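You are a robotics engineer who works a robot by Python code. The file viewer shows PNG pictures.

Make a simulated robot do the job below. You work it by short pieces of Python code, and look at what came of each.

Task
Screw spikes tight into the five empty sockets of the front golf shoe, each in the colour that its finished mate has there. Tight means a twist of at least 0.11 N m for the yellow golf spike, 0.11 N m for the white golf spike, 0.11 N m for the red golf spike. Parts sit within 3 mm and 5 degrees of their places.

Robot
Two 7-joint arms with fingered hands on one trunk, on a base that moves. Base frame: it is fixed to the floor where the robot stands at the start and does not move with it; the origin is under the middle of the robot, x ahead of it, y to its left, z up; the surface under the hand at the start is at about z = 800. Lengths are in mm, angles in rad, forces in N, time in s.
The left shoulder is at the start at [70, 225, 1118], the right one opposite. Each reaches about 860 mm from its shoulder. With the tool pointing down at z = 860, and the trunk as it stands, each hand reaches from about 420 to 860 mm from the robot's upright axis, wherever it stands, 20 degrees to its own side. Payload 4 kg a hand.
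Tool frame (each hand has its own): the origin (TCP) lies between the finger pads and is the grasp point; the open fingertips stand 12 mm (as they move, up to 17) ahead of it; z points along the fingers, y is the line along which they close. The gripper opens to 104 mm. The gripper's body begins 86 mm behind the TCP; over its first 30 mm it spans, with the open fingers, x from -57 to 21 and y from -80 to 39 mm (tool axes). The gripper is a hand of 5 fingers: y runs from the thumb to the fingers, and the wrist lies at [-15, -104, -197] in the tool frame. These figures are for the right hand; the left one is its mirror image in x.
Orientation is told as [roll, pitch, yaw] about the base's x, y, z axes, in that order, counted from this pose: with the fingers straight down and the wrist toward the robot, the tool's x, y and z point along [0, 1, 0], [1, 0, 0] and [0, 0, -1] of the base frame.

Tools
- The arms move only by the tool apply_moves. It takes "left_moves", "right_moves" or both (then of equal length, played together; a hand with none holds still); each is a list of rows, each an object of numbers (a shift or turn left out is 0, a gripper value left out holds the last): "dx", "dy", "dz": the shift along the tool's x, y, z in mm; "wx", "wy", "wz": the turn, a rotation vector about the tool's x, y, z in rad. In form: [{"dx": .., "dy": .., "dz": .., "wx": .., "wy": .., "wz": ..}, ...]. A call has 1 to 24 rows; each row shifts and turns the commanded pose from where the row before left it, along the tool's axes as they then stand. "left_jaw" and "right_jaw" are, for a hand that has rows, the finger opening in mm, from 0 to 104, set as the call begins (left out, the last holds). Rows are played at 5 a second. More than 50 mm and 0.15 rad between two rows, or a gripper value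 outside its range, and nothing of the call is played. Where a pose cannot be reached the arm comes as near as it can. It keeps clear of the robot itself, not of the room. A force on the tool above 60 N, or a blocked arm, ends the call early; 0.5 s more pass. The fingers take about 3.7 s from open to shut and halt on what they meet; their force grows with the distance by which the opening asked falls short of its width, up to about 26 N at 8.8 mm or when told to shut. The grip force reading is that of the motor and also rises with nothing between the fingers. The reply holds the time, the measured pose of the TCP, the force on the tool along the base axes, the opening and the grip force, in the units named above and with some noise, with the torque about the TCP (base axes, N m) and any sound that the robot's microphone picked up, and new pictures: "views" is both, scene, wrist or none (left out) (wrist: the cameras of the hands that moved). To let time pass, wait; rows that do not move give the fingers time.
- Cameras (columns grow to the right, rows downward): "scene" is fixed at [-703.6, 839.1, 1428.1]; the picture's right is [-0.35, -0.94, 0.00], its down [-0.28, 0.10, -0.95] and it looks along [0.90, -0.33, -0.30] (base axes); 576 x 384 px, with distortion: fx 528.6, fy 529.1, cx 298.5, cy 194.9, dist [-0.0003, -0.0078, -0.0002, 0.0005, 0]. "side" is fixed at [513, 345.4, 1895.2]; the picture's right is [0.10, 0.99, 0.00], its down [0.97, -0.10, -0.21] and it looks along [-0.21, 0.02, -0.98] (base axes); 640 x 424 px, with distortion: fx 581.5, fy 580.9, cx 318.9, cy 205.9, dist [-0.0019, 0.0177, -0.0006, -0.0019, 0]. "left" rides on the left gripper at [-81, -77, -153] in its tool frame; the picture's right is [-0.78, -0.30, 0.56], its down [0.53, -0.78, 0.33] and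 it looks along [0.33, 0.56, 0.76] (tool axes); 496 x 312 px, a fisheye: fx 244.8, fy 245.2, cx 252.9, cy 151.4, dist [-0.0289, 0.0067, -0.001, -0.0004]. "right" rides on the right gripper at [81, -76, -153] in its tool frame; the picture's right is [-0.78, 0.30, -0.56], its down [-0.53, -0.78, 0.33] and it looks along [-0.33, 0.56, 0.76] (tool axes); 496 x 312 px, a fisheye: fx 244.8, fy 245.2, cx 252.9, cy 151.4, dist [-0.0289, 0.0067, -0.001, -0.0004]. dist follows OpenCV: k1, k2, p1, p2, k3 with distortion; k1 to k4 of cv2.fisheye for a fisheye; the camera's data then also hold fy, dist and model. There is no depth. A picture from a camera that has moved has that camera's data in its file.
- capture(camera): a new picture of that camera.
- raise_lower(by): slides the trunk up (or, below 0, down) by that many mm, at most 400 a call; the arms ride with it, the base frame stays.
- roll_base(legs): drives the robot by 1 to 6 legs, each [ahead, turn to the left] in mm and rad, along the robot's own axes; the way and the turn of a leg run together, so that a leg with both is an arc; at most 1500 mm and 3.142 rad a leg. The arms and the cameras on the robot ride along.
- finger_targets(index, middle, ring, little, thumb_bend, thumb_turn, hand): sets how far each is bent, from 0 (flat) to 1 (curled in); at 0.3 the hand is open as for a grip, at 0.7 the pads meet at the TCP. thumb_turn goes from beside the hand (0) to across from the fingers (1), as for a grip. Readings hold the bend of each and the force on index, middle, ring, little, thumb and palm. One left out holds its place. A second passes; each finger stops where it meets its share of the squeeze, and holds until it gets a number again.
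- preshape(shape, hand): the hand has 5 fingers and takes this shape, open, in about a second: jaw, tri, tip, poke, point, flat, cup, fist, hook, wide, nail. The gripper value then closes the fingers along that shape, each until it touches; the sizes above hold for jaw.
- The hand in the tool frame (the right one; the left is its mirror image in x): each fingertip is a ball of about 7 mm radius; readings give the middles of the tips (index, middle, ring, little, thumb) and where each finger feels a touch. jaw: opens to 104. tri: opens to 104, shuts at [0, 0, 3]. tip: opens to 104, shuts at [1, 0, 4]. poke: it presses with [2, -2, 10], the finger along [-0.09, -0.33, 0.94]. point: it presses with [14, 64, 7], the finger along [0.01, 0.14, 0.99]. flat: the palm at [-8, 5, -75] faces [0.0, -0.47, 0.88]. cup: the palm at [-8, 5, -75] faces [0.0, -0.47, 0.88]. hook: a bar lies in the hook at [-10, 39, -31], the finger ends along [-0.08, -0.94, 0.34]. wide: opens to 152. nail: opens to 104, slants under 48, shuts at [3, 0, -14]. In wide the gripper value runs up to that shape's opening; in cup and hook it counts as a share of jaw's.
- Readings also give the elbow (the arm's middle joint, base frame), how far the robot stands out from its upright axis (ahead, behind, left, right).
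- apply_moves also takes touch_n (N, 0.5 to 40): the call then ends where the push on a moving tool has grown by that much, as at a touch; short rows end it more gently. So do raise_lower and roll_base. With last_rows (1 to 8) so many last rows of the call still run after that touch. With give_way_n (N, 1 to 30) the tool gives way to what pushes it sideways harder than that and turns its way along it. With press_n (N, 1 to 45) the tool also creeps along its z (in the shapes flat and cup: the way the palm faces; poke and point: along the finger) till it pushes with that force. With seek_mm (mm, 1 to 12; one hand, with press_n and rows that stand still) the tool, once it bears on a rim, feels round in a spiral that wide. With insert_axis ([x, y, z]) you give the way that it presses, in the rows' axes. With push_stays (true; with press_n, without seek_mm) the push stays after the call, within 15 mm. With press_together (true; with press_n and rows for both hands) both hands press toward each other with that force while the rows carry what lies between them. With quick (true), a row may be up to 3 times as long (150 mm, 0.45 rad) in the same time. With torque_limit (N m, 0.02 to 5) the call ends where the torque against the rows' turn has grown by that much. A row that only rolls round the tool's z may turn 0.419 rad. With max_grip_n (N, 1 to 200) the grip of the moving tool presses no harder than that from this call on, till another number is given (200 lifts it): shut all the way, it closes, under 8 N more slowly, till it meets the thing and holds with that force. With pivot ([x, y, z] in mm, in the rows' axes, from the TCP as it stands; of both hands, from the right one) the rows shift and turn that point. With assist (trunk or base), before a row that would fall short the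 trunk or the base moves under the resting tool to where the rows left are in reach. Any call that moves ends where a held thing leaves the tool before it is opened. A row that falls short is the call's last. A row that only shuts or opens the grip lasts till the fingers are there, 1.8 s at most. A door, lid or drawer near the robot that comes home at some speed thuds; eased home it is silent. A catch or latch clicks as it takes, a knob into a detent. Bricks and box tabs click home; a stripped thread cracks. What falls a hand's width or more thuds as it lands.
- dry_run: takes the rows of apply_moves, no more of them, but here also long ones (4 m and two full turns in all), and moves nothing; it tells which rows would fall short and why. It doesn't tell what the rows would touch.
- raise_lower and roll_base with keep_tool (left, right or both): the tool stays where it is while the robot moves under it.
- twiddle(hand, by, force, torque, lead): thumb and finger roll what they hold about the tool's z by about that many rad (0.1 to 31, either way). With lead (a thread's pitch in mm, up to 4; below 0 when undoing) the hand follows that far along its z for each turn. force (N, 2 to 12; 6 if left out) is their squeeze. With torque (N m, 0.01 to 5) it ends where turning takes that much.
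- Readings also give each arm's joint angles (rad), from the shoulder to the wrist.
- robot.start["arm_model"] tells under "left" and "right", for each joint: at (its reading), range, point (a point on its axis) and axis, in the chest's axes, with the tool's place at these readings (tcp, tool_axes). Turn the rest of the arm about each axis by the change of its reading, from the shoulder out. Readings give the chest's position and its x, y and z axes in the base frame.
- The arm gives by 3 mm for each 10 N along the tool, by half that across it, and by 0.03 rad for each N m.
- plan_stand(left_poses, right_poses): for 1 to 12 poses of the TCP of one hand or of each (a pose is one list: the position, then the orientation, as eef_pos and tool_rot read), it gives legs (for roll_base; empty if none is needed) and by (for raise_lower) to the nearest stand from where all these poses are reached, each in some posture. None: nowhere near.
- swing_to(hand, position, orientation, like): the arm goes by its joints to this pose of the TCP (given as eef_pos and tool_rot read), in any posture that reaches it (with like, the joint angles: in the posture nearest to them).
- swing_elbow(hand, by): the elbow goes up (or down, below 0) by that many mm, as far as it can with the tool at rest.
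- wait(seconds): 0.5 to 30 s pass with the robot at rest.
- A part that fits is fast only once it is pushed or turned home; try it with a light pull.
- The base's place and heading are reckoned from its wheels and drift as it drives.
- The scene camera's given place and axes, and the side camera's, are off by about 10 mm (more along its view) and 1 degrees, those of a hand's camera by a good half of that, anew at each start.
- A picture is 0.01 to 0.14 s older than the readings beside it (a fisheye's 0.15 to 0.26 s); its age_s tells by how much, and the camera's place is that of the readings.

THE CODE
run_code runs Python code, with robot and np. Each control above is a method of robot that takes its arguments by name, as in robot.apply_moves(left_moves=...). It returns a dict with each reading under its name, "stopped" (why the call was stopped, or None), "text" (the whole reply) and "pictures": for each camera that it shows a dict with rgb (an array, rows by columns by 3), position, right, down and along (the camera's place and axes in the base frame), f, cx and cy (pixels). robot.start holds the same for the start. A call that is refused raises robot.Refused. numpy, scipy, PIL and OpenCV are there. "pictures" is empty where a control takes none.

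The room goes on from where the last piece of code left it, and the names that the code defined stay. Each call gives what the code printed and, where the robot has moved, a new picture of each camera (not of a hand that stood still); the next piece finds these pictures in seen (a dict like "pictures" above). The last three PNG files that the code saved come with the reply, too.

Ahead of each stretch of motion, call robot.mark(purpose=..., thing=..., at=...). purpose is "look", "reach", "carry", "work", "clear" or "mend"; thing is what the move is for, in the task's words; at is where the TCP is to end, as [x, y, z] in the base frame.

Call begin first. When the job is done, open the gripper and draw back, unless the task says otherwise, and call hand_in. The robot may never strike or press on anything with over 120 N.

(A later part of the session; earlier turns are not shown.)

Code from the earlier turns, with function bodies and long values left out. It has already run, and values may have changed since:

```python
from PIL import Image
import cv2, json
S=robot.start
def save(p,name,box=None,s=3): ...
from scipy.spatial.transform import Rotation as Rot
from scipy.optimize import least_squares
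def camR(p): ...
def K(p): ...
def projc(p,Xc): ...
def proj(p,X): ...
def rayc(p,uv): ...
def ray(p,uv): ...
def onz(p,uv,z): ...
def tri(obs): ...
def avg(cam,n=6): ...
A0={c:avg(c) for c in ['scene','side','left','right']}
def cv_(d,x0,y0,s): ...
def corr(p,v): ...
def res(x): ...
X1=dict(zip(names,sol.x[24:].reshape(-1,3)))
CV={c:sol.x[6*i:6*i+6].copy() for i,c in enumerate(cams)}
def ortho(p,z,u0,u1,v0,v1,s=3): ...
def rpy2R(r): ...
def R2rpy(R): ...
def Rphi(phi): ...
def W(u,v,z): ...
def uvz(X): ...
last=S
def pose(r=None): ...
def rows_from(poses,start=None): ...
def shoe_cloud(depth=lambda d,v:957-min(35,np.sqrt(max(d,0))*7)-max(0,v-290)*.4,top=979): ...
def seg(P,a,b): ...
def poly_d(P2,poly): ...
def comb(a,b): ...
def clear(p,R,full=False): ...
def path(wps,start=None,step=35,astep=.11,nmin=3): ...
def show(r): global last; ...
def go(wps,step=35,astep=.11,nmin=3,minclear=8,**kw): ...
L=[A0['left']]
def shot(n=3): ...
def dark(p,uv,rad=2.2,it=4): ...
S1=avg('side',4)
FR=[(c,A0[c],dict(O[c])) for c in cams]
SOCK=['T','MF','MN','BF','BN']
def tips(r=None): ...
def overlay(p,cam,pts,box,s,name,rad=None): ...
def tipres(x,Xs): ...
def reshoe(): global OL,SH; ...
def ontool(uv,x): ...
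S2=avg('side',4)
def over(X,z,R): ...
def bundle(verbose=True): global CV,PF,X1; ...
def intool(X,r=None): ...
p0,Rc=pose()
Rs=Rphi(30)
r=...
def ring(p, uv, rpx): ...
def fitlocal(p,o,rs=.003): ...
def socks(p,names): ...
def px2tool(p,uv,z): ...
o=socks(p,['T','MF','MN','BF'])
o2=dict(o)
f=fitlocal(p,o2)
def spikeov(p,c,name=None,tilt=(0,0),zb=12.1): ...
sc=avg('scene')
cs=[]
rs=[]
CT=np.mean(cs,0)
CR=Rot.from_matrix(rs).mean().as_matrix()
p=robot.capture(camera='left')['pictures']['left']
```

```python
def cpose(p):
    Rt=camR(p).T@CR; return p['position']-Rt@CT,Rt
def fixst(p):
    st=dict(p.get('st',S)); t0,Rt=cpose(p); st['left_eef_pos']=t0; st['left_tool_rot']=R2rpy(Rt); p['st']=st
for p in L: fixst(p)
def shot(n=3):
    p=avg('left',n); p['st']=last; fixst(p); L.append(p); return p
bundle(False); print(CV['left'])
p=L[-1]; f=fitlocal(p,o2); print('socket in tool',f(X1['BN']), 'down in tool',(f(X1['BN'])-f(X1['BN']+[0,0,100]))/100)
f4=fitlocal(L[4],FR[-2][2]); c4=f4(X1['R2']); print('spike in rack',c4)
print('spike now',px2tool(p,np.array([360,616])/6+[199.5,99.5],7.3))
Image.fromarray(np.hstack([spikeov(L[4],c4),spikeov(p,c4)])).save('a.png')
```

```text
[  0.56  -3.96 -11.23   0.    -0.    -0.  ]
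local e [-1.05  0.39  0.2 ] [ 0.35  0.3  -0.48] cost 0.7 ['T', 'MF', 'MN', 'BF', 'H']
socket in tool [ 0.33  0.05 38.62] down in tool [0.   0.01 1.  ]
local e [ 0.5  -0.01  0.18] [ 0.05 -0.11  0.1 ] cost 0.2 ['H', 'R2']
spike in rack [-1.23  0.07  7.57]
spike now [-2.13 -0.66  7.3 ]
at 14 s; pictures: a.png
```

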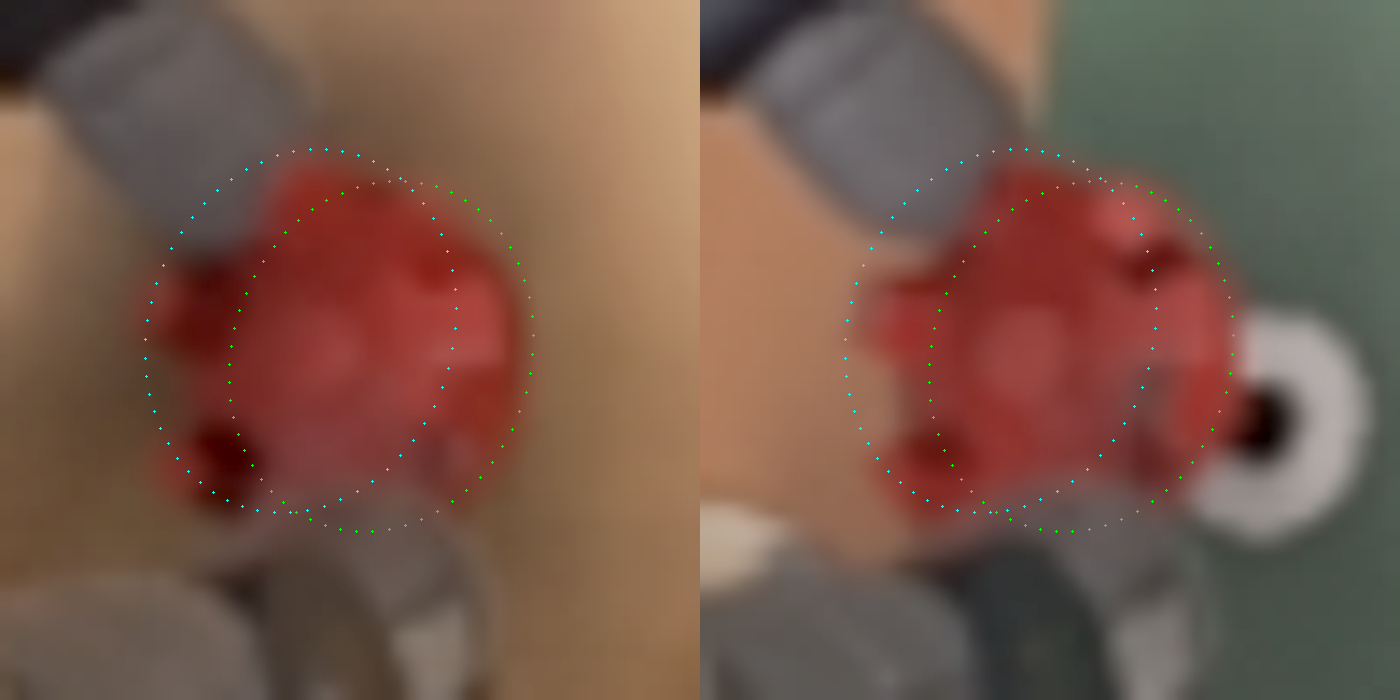

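```python
def rel(d,w=(0,0,0),n=3,**kw):
    p0,Rc=pose(); ps=path([(p0+Rc@np.array(d,float),Rc@Rot.from_rotvec(w).as_matrix())],step=1e3,astep=10,nmin=n)
    return show(robot.apply_moves(left_moves=rows_from(ps),**kw))
def aim(p,name,sp,zs,use=None):
    o=socks(p,use or [n for n in SOCK if n!=name and n not in DONE]); f=fitlocal(p,o,.002)
    s=f(X1[name]); dn=(s-f(X1[name]+[0,0,100]))/100; w=np.cross([0,0,1],dn)
    d=s-Rot.from_rotvec(w).apply([sp[0],sp[1],zs]); print('socket in tool',s,'tilt mrad',w*1000,'move',d); return d,w
DONE=[]
sp=(-1.8,-.3)
d,w=aim(L[-1],'BN',sp,23)
r=rel(d,w,4,views='wrist'); print(r['left_fingertips'],r.get('left_touch'))
p=shot(); d,w=aim(p,'BN',sp,23); spikeov(p,sp,'a.png')
sc=avg('scene'); overlay(sc,'scene',[X1['BN']],(253,205,303,255),16,'b.png')
```

```text
local e [-1.06  0.39  0.21] [-0.06  0.12 -0.44] cost 0.7 ['T', 'MF', 'MN', 'BF']
socket in tool [ 0.33  0.03 38.6 ] tilt mrad [-6.91  4.03  0.  ] move [ 2.03  0.18 15.59]
t 15.4 stop: None | pos [ 302.6  515.5 1005.4] uvz [ 491.25  340.56 1005.4 ] rot [-0.001, -0.002, 0.961] F [-0.3, 1.0, 0.1] T [-0.01, -0.04, 0.02] w 17.8 gf 7.8 ff [6.5, 0.0, 0.1, 0.0, 6.5, 0.0]
[[-0.7, 14.8, 4.5], [7.6, -2.1, -58.9], [24.8, -4.0, -66.2], [36.5, -6.5, -70.1], [-1.2, -18.3, 3.1]] [[-1.4, 10.1, 4.5], None, None, None, [0.3, -11.7, 4.3]]
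local e [-0.61 -0.55 -0.56] [-0.45 -0.11  0.6 ] cost 1.0 ['T', 'MF', 'MN', 'BF']
socket in tool [-4.2  -1.11 23.76] tilt mrad [ 1.27 -1.18  0.  ] move [-2.37 -0.78  0.76]
at 15 s; pictures: scene, left, side, a.png, b.png
```

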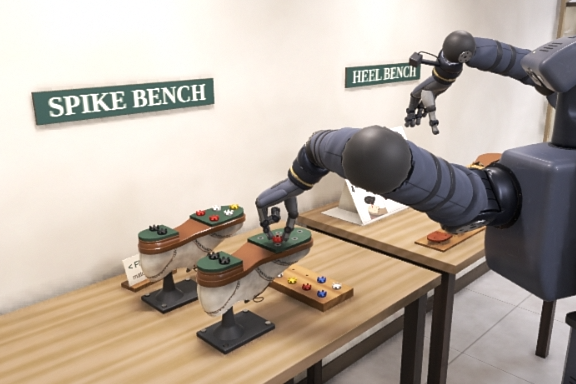

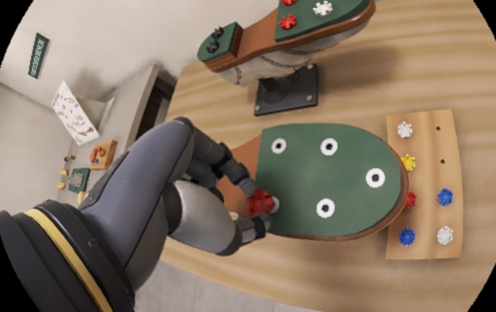

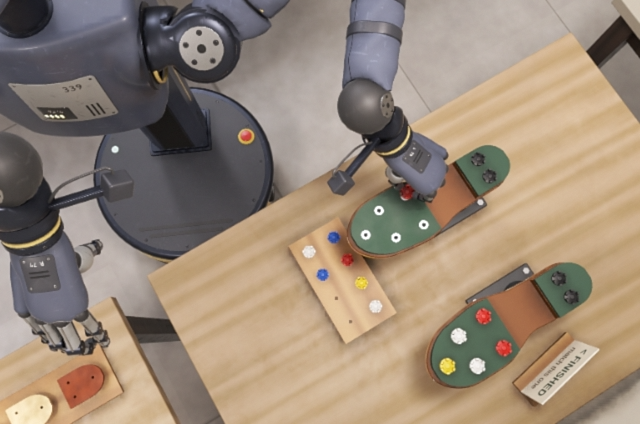

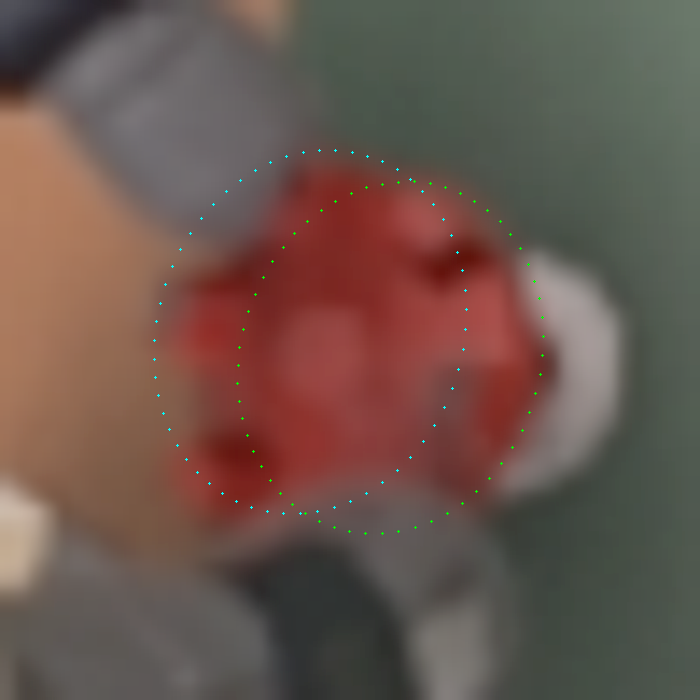

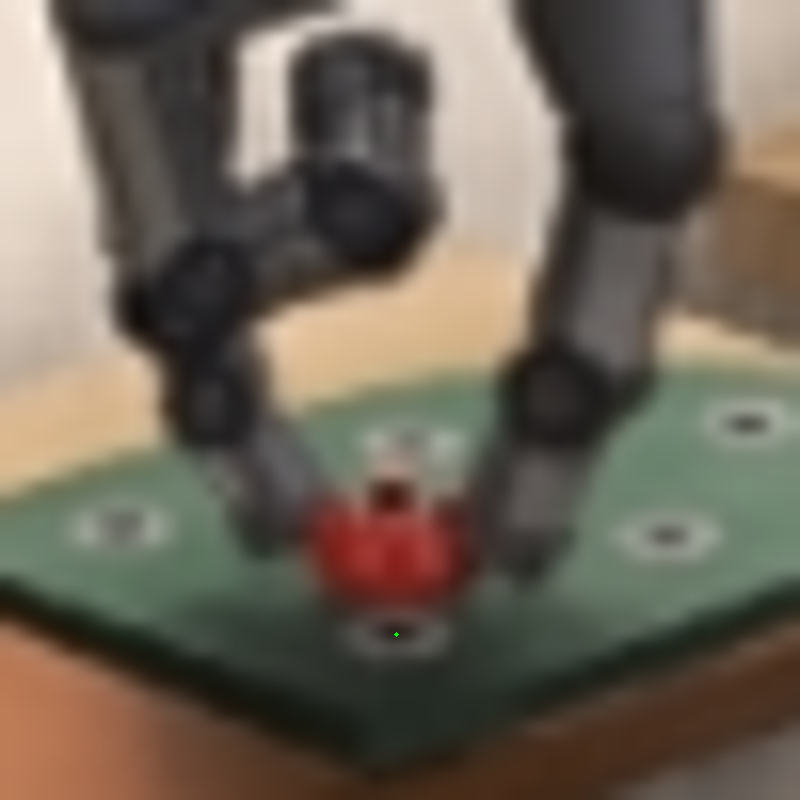

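```python
sp=(-1.7,-.4)
r=show(robot.apply_moves(left_moves=[dict(dx=-1.5,dy=-.4,dz=1),dict(dx=-.9,dy=-.3,dz=1),{}],views='wrist'))
p=shot(); d,w=aim(p,'BN',sp,20)
```

```text
t 16.1 stop: None | pos [ 305.2  513.1 1004.6] uvz [ 492.6   337.29 1004.6 ] rot [-0.001, -0.002, 0.961] F [-0.4, 0.5, 0.4] T [0.02, -0.01, 0.0] w 17.8 gf 7.7 ff [6.5, 0.0, 0.0, 0.0, 6.3, 0.1]
local e [ 0.13 -2.46 -0.08] [-0.63 -0.17  1.5 ] cost 3.9 ['T', 'MF', 'MN', 'BF']
socket in tool [-2.42 -1.02 21.82] tilt mrad [ 0.74  1.35 -0.  ] move [-0.75 -0.6   1.82]
at 16 s; pictures: scene, side
```

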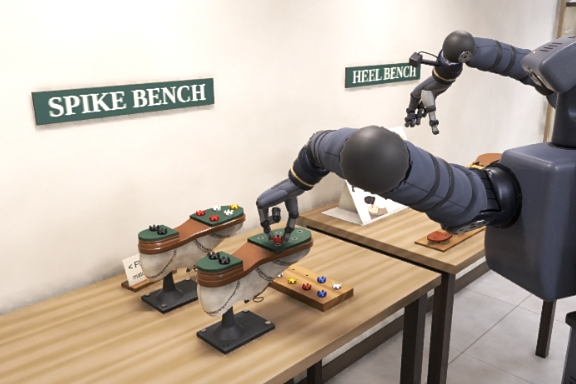

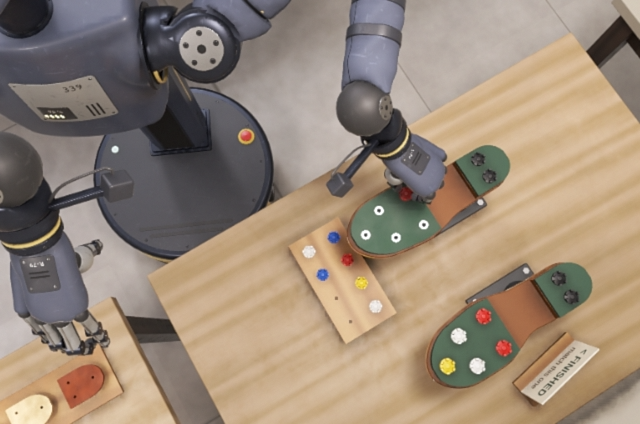

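```python
r=show(robot.wait(seconds=.5))
p=shot(); print(p['age_s']); d,w=aim(p,'BN',sp,20); print(cpose(p)[0])
```

```text
t 16.6 stop: None | pos [ 305.2  513.1 1004.7] uvz [ 492.6   337.29 1004.7 ] rot [-0.001, -0.002, 0.961] F [1.0, -0.8, -0.3] T [0.0, 0.0, 0.0] w 17.8 gf 7.8 ff [6.5, 0.0, 0.0, 0.0, 6.5, 0.1]
0.216
local e [ 0.08 -1.8   0.8 ] [-0.1  -0.43  1.51] cost 2.3 ['T', 'MF', 'MN', 'BF']
socket in tool [-1.99 -0.54 20.95] tilt mrad [ 0.2   1.35 -0.  ] move [-0.32 -0.14  0.95]
[ 304.23  512.44 1004.45]
at 17 s; pictures: scene, side
```

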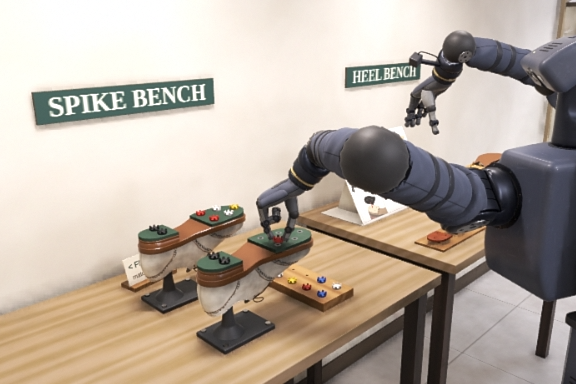

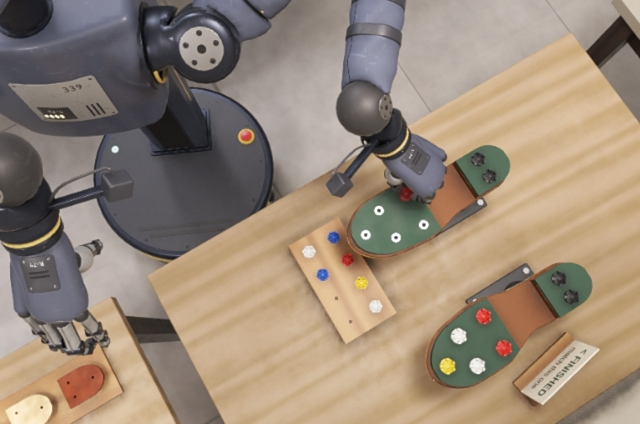

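```python
r=show(robot.apply_moves(left_moves=[dict(dx=-.3,dy=-.15,dz=1)]+[dict(dz=.9)]*10,touch_n=2.0,views='wrist'))
print(r['left_fingertips'],r.get('left_touch'),[ (k,r[k]) for k in r if 'sound' in k or 'heard' in k])
p=shot(); d,w=aim(p,'BN',sp,12.3); spikeov(p,sp,'a.png')
sc=avg('scene'); overlay(sc,'scene',[X1['BN']],(253,205,303,255),16,'b.png')
```

```text
t 18.8 stop: stopped in row 8 (left hand): the force on the tool changed by as much as was asked; the commanded pose now lies on the row's line, as far along as the tool got | pos [303.6 514.2 998.3] uvz [491.61 338.96 998.3 ] rot [-0.001, -0.002, 0.961] F [1.1, -0.1, 1.8] T [-0.02, 0.01, -0.01] w 17.1 gf 7.8 ff [7.1, 0.0, 0.0, 0.1, 6.2, 0.0]
[[-0.7, 14.8, 4.5], [7.6, -2.1, -58.9], [24.8, -4.0, -66.2], [36.5, -6.5, -70.1], [-1.4, -16.0, 2.8]] [[-0.8, 10.4, 5.6], None, None, None, [-0.4, -11.8, 5.8]] []
local e [-0.25 -0.66 -0.  ] [-0.24  0.03 -0.09] cost 0.3 ['T', 'MF', 'MN', 'BF']
socket in tool [-2.22 -1.38 16.  ] tilt mrad [ 0.99  1.53 -0.  ] move [-0.53 -0.97  3.69]
at 19 s; pictures: scene, left, side, a.png, b.png
```

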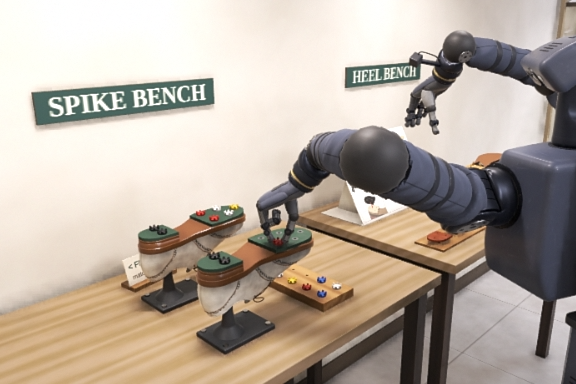

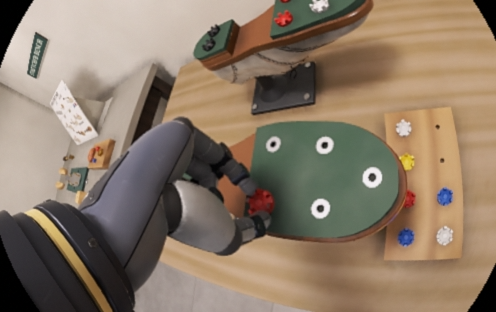

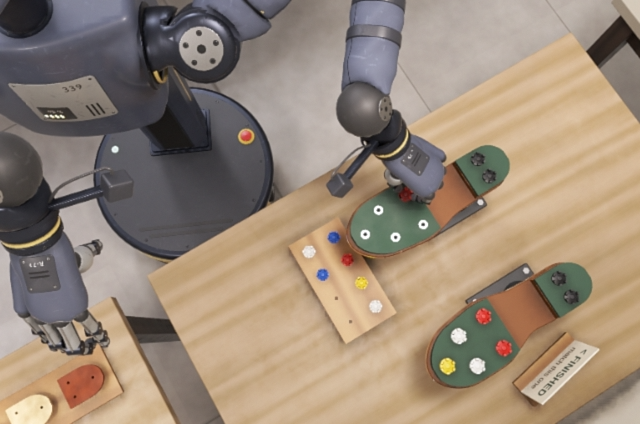

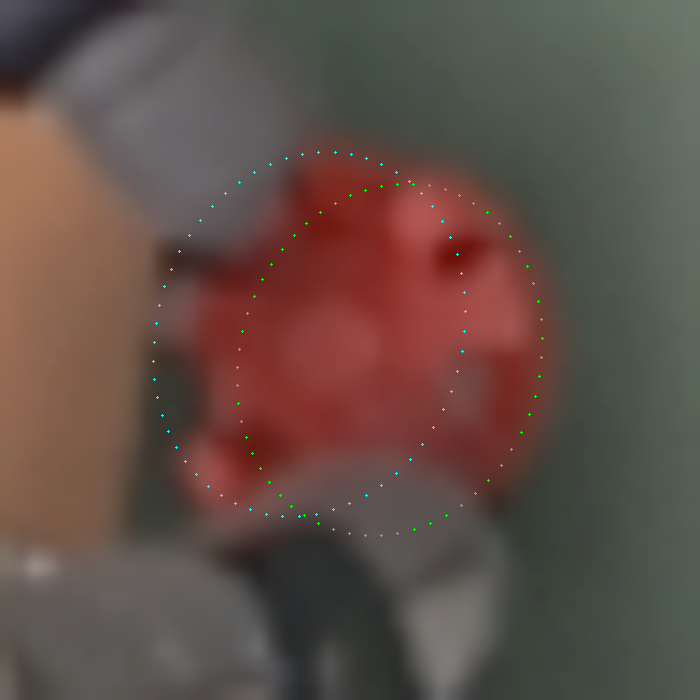

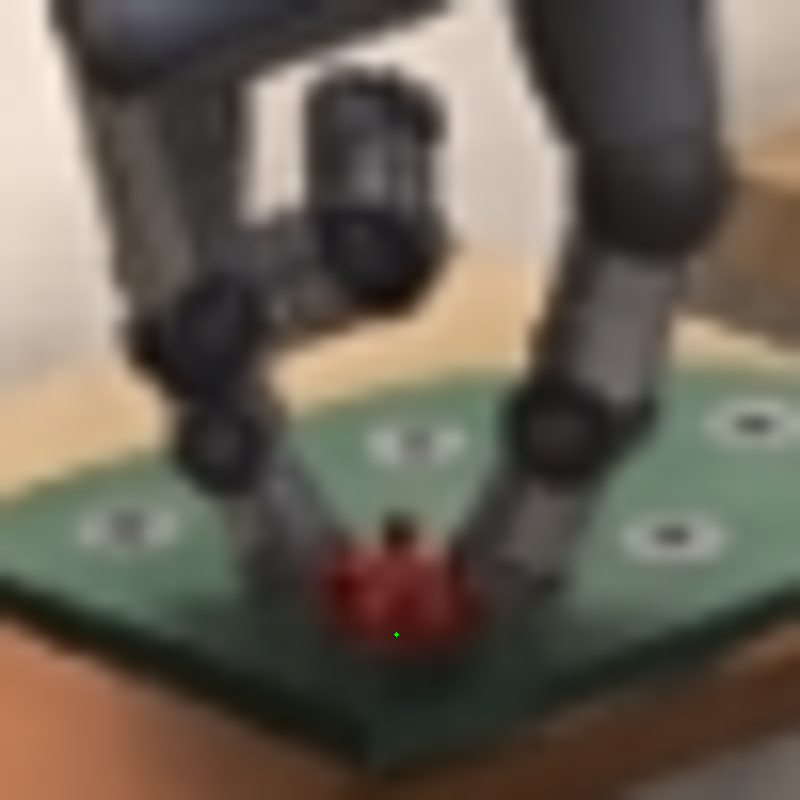

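```python
def shift(a,b,box):
    A=cv2.cvtColor(a['rgb'],cv2.COLOR_RGB2GRAY).astype(np.float32);B=cv2.cvtColor(b['rgb'],cv2.COLOR_RGB2GRAY).astype(np.float32)
    M=np.array([[1,0,box[0]],[0,1,box[1]]],np.float32)
    cc,M=cv2.findTransformECC(A[box[1]:box[3],box[0]:box[2]],B,M,cv2.MOTION_TRANSLATION,(3,100,1e-5),None,3)
    return np.round(M[:,2]-box[:2],2),round(cc,3)
sd=avg('side',3)
for nm,b in dict(heel=(455,140,515,195),base=(455,195,492,225),toe=(355,222,435,262),mate=(420,295,530,395),rack=(325,290,400,345),sign=(510,330,605,410)).items(): print('side',nm,shift(S2 if nm!='rack' else A0['side'],sd,b))
for nm,b in dict(heel=(192,248,245,290),base=(195,315,280,355),mate=(135,203,248,250),rack=(290,275,356,312)).items(): print('scene',nm,shift(A0['scene'],sc,b))
print(last['text'])
```

```text
side heel (array([-0.31, -0.04]), 0.998)
side base (array([-0.17, -0.05]), 0.995)
side toe (array([-0.53, -0.33]), 0.971)
side mate (array([ 0.02, -0.05]), 0.994)
side rack (array([ 0.04, -0.18]), 0.786)
side sign (array([0., 0.]), 0.999)
scene heel (array([0.19, 0.2 ]), 0.977)
scene base (array([0.09, 0.04]), 0.995)
scene mate (array([0.05, 0.1 ]), 0.987)
scene rack (array([-0.11, -0.06]), 0.965)
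clock: 18.8
left_eef_pos: [303.6, 514.2, 998.3]
left_tool_rot: [-0.001, -0.002, 0.961]
left_force: [1.1, -0.1, 1.8]
left_wrist_torque: [-0.02, 0.01, -0.01]
left_gripper_width: 17.1
left_gripper_force: 7.8
left_shape: tip
left_bend: [0.63, 1.0, 1.0, 1.0, 0.63, 1.0]
left_finger forces: [7.1, 0.0, 0.0, 0.1, 6.2, 0.0]
left_fingertips: [[-0.7, 14.8, 4.5], [7.6, -2.1, -58.9], [24.8, -4.0, -66.2], [36.5, -6.5, -70.1], [-1.4, -16.0, 2.8]]
left_touch: [[-0.8, 10.4, 5.6], -, -, -, [-0.4, -11.8, 5.8]]
left_joint angles: [0.878, 2.234, -0.855, 2.372, 1.3, -1.196, 1.4]
left_elbow: [-71.0, 492.2, 1251.3]
right_eef_pos: [434.6, 80.3, 1187.8]
right_tool_rot: [0.0, 0.0, 0.0]
right_force: [0.2, 0.6, 0.0]
right_wrist_torque: [0.01, 0.01, -0.02]
right_gripper_width: 103.8
right_gripper_force: 0.0
right_shape: jaw
right_bend: [0.3, 0.3, 0.3, 0.3, 0.3, 0.97]
right_finger forces: [0.1, 0.0, 0.0, 0.1, 0.0, 0.0]
right_fingertips: [[5.9, 58.0, 2.6], [-11.8, 58.4, 4.3], [-28.3, 58.3, -0.1], [-43.2, 57.0, -18.6], [0.2, -59.3, 2.4]]
right_joint angles: [2.168, 0.087, -1.34, 1.609, -1.611, 1.799, -1.63]
right_elbow: [341.8, -235.7, 1307.5]
left joints allow a turn about the tool's z of: [2.793, -2.443]
trunk travel left (down, up): [-613.0, 327.0]
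robot x, y, heading: [-0.9, -0.3, 0.003]
stands out: [510.0, 270.0, 568.0, 308.0]
chest position: [-0.3, -0.2, 1118.1]
chest axes: [[1.0, 0.0, -0.0001], [0.0, 1.0, 0.0], [0.0001, 0.0, 1.0]]
stopped in row 8 (left hand): the force on the tool changed by as much as was asked; the commanded pose now lies on the row's line, as far along as the tool got
at 19 s; pictures: none, as the robot has not moved
```

```python
def track(a,b,cam,X,h=7):
    uv=proj(corr(a,CV[cam]),X)[0]; x,y=np.round(uv).astype(int)
    hh=h if cam=='side' else 5
    s,cc=shift(a,b,(x-h,y-hh,x+h+1,y+hh+1)); return uv,s,cc
def shoe_motion(sd,sc,ns=('T','MF','MN','BF','k1','k2')):
    for n in ns:
        try:
            u1,s1,c1=track(S2 if n!='MN' else S1,sd,'side',X1[n]); u2,s2,c2=track(A0['scene'],sc,'scene',X1[n])
            X,e=tri([(corr(sd,CV['side']),u1+s1),(corr(sc,CV['scene']),u2+s2)]); print(n,s1,c1,s2,c2,'duvz',uvz(X-X1[n]))
        except Exception as ex: print(n,'fail')
shoe_motion(sd,sc)
a=np.array(Image.fromarray(A0['scene']['rgb']).crop((185,290,290,360)).resize((840,560),Image.BICUBIC)); b=np.array(Image.fromarray(sc['rgb']).crop((185,290,290,360)).resize((840,560),Image.BICUBIC))
Image.fromarray(np.vstack([b,np.clip(128+4*(b.astype(int)-a),0,255).astype(np.uint8)])).save('a.png')
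Image.fromarray(np.hstack([spikeov(L[-2],sp),spikeov(L[-1],sp)])).save('b.png')
```

```text
T [-0.55 -0.46] 0.993 [2.96 1.72] 0.455 duvz [-3.6  -1.86 -3.67]
MF [-0.47 -0.37] 0.992 [0.04 0.09] 0.797 duvz [-0.64 -0.04 -0.09]
MN [-0.51 -0.36] 0.989 [ 7.8  -2.92] 0.8 duvz [-5.88 -7.29  6.89]
BF [-0.59 -0.21] 0.989 [-1.49  0.37] 0.872 duvz [ 0.58  1.17 -0.96]
k1 [-0.42 -0.12] 0.967 [ 0.31 -0.08] 0.985 duvz [-0.48 -0.5   0.16]
k2 [-0.37 -0.02] 0.958 [ 0.21 -0.05] 0.979 duvz [-0.28 -0.44  0.03]
at 19 s; pictures: a.png, b.png
```

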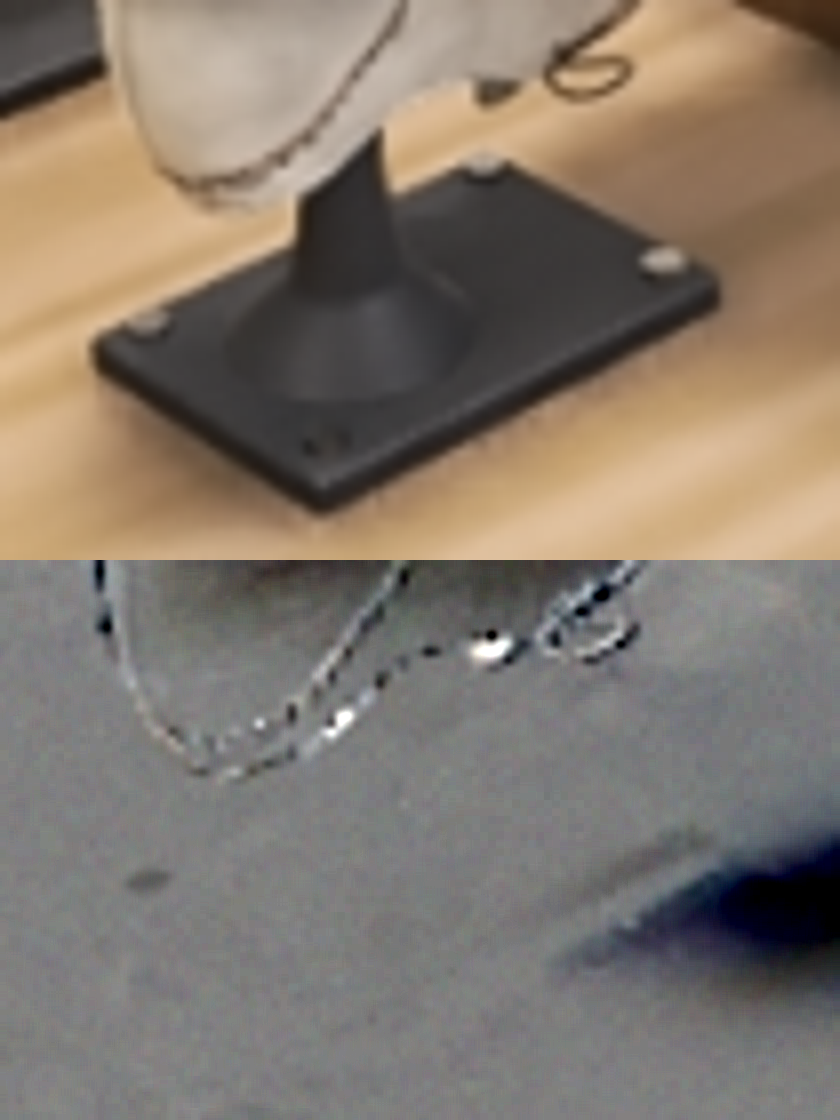

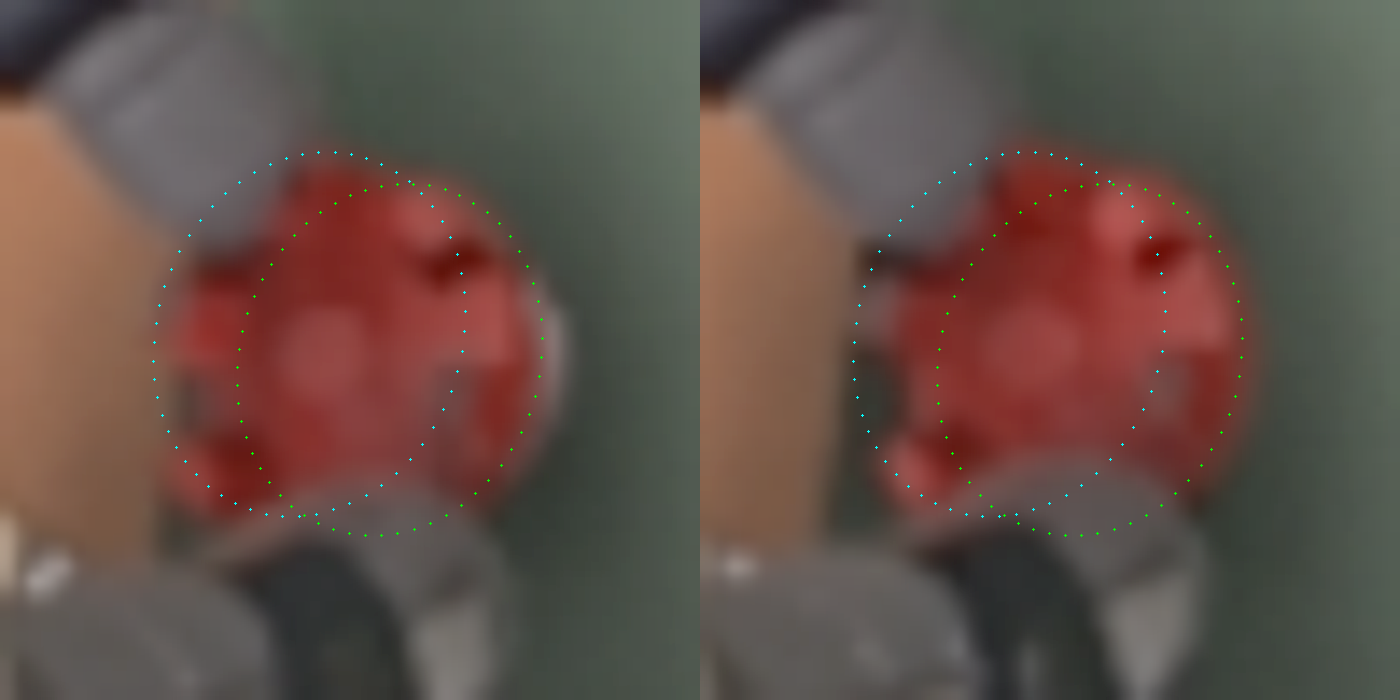

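```python
robot.mark(purpose='work',thing='red golf spike',at=[304,514,996])
def extra(r):
    for l in r['text'].split('\n'):
        if not l.startswith(('left_','right_','clock','trunk','robot x','stands','chest')): print('  >',l)
    print('  ',r['left_fingertips'][0],r['left_fingertips'][4],r.get('left_touch'))
r=show(robot.twiddle(hand='left',by=2.0,force=6,torque=.13,lead=4)); extra(r)
p=shot(); d,w=aim(p,'BN',(0,-.7),12.3); Image.fromarray(np.hstack([spikeov(L[-2],sp),spikeov(L[-1],sp)])).save('a.png')
sc=avg('scene'); overlay(sc,'scene',[X1['BN']],(253,205,303,255),16,'b.png')
```

```text
t 29.6 stop: None | pos [304.6 512.6 997.8] uvz [491.85 337.08 997.8 ] rot [-0.003, -0.002, 0.959] F [0.7, -0.4, 0.2] T [-0.03, 0.0, -0.04] w 25.0 gf 0.1 ff [0.0, 0.1, 0.0, 0.1, 0.0, 0.0]
  > fingers rolled: 1.972
  > strokes: 5
   [-0.9, 18.9, 5.5] [-1.1, -20.8, 2.1] None
local e [-0.36 -1.94 -0.08] [-0.33  0.26 -3.45] cost 4.2 ['T', 'MF', 'MN', 'BF']
socket in tool [-2.03 -1.32 14.68] tilt mrad [ 1.41  1.76 -0.  ] move [-2.06 -0.6   2.38]
at 30 s; pictures: scene, left, side, a.png, b.png
```

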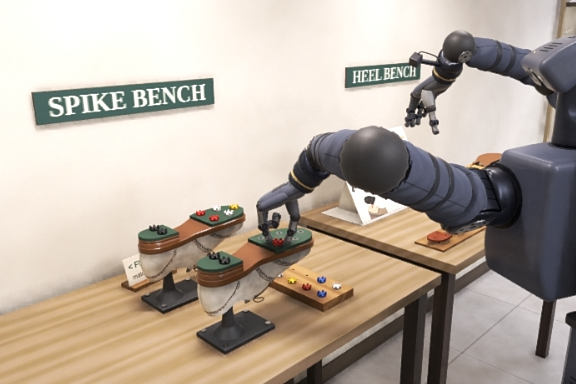

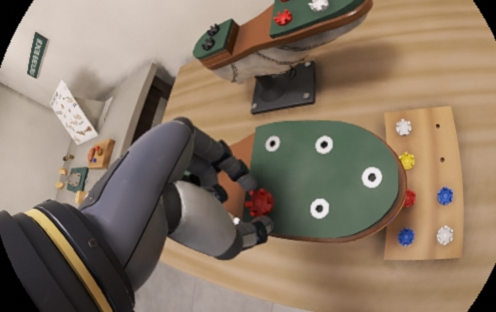

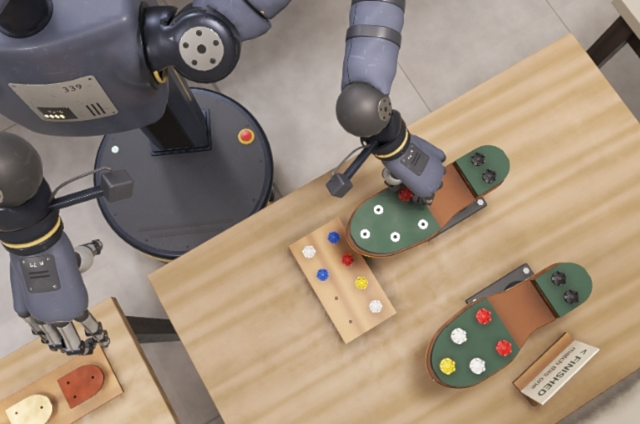

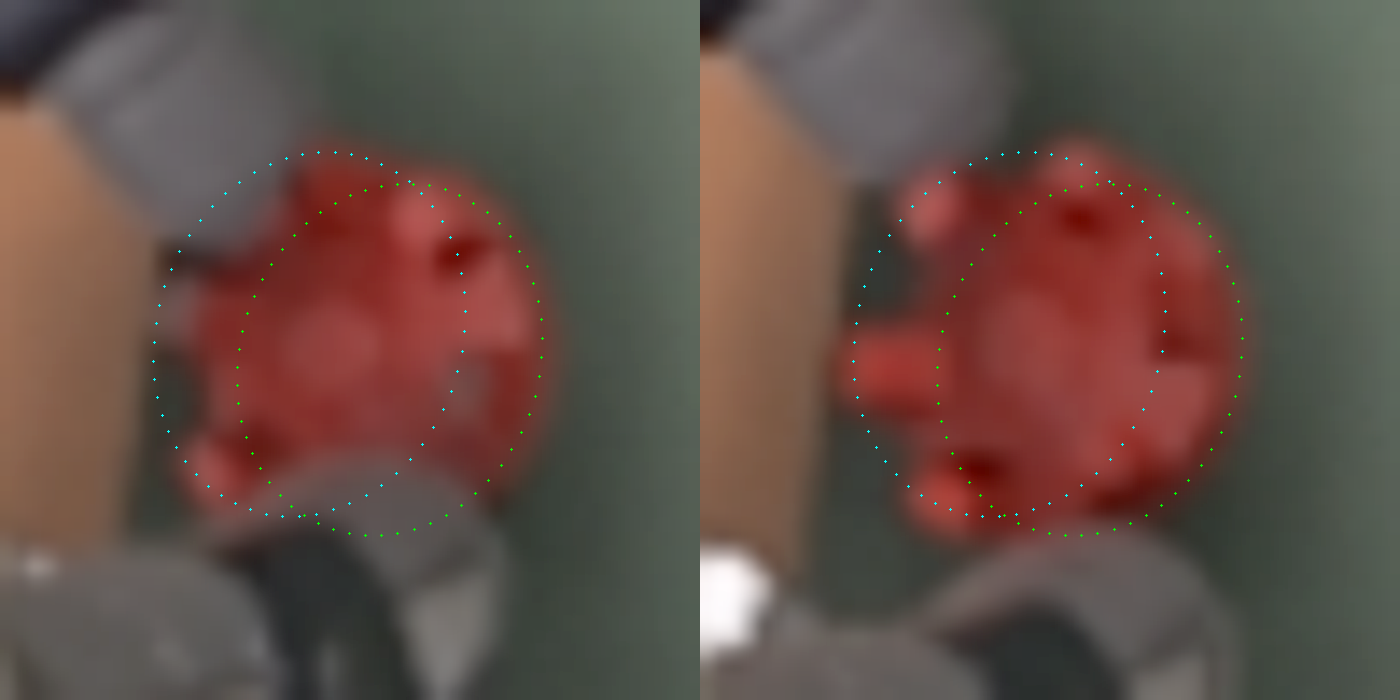

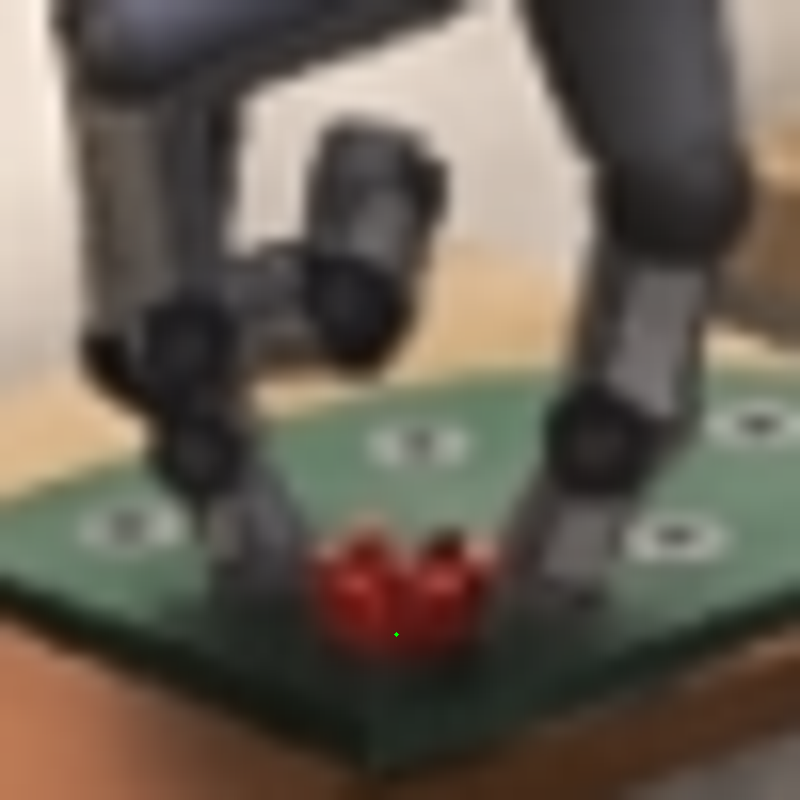

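```python
r=show(robot.twiddle(hand='left',by=6.3,force=6,torque=.13,lead=1.1)); extra(r)
p=shot(); d,w=aim(p,'BN',(-1,-.9),12.3); Image.fromarray(np.hstack([spikeov(L[-2],sp),spikeov(L[-1],sp)])).save('a.png')
sc=avg('scene'); overlay(sc,'scene',[X1['BN']],(253,205,303,255),16,'b.png')
```

```text
t 54.5 stop: None | pos [304.5 512.7 996.4] uvz [491.8  337.22 996.4 ] rot [-0.002, -0.002, 0.96] F [0.9, 0.0, 0.5] T [-0.03, 0.0, 0.02] w 22.3 gf 0.0 ff [0.0, 0.1, 0.0, 0.0, 0.1, 0.1]
  > fingers rolled: 6.283
  > strokes: 11
   [-0.9, 18.9, 5.5] [-0.8, -22.3, 2.9] None
local e [-1.59 -2.01 -0.09] [ 0.27  0.25 -4.74] cost 7.4 ['T', 'MF', 'MN', 'BF']
socket in tool [-2.03 -1.5  13.29] tilt mrad [ 1.86  0.59 -0.  ] move [-1.03 -0.58  0.99]
at 54 s; pictures: scene, side, a.png, b.png
```

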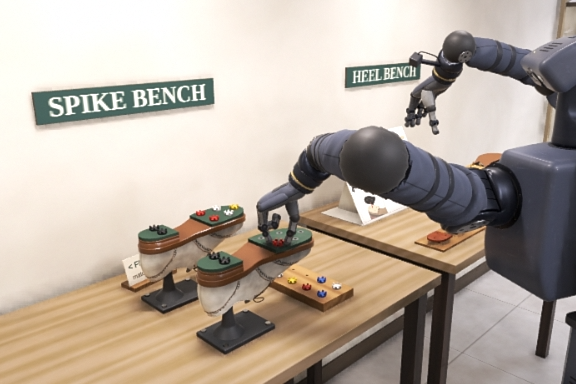

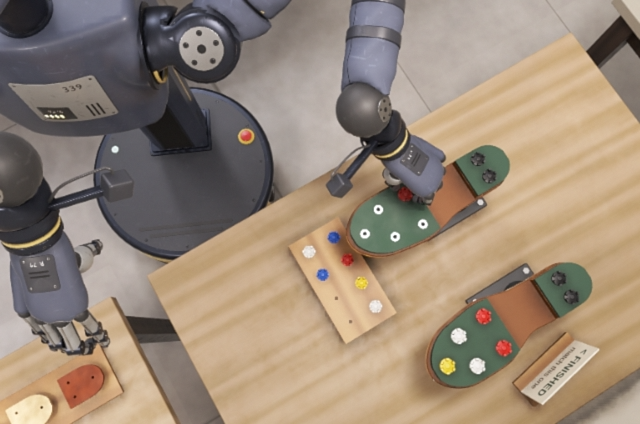

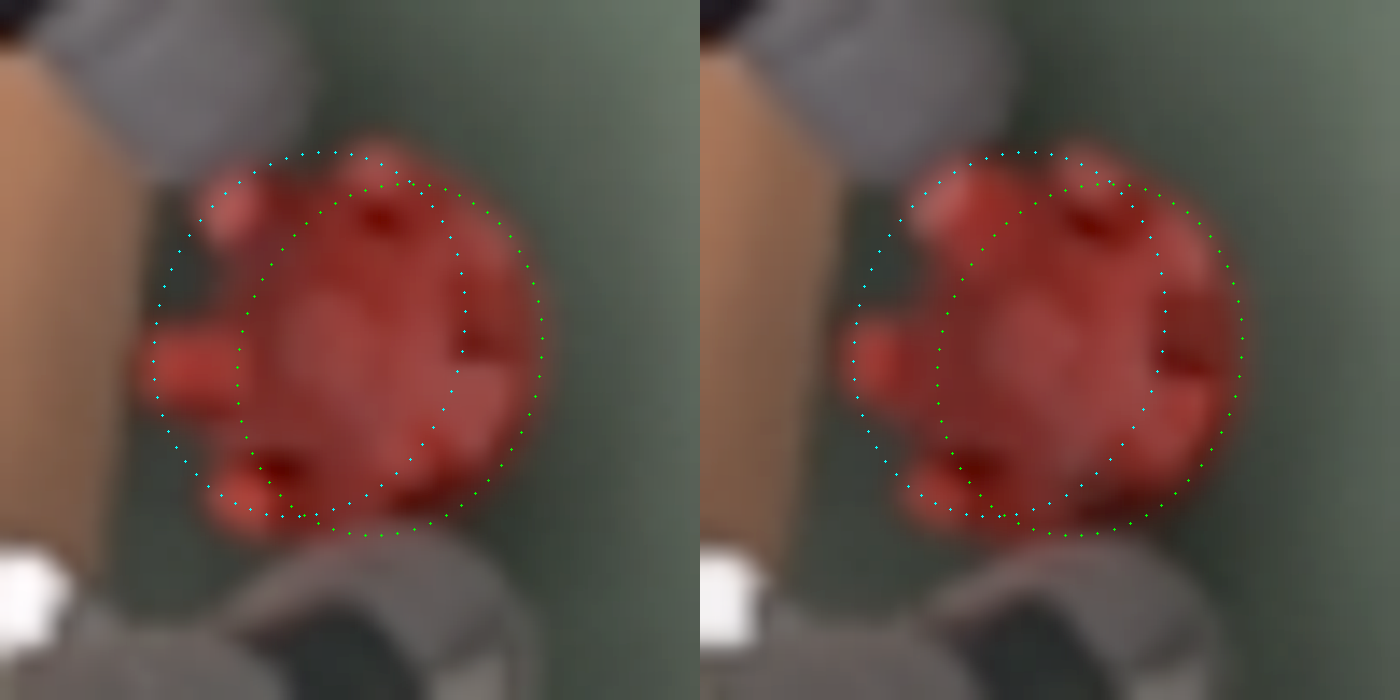

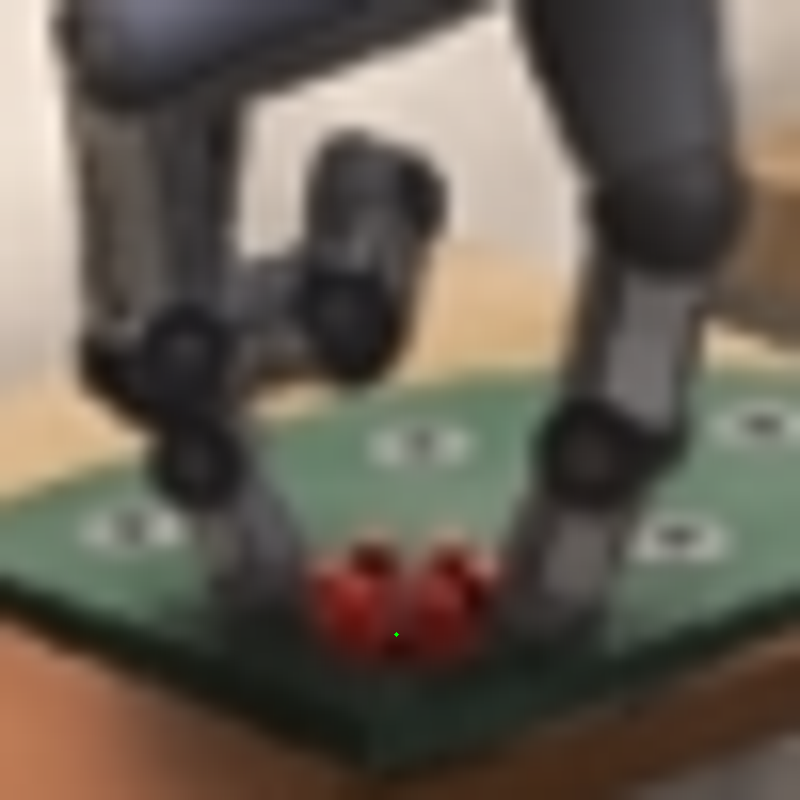

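```python
r=show(robot.twiddle(hand='left',by=16,force=8,torque=.15,lead=0.05)); extra(r)
p=shot(); d,w=aim(p,'BN',(-1,-.9),12.3); Image.fromarray(np.hstack([spikeov(L[-2],sp),spikeov(L[-1],sp)])).save('a.png')
sc=avg('scene'); overlay(sc,'scene',[X1['BN']],(253,205,303,255),16,'b.png')
```

```text
t 104.3 stop: None | pos [303.6 514.1 998.5] uvz [491.57 338.87 998.5 ] rot [-0.001, -0.002, 0.958] F [-0.1, -0.3, 0.1] T [-0.01, -0.04, -0.05] w 26.2 gf 0.1 ff [0.0, 0.0, 0.0, 0.1, 0.1, 0.1]
  > fingers rolled: 16.022
  > strokes: 24
   [-0.7, 20.2, 3.8] [0.1, -21.1, 3.2] None
local e [-3.11 -0.46 -0.99] [ 2.26  1.06 -6.93] cost 32.5 ['MF', 'BF']
socket in tool [ 0.44 -3.05 16.66] tilt mrad [ 0.96  4.16 -0.  ] move [ 1.38 -2.14  4.35]
at 104 s; pictures: scene, left, side, a.png, b.png
```

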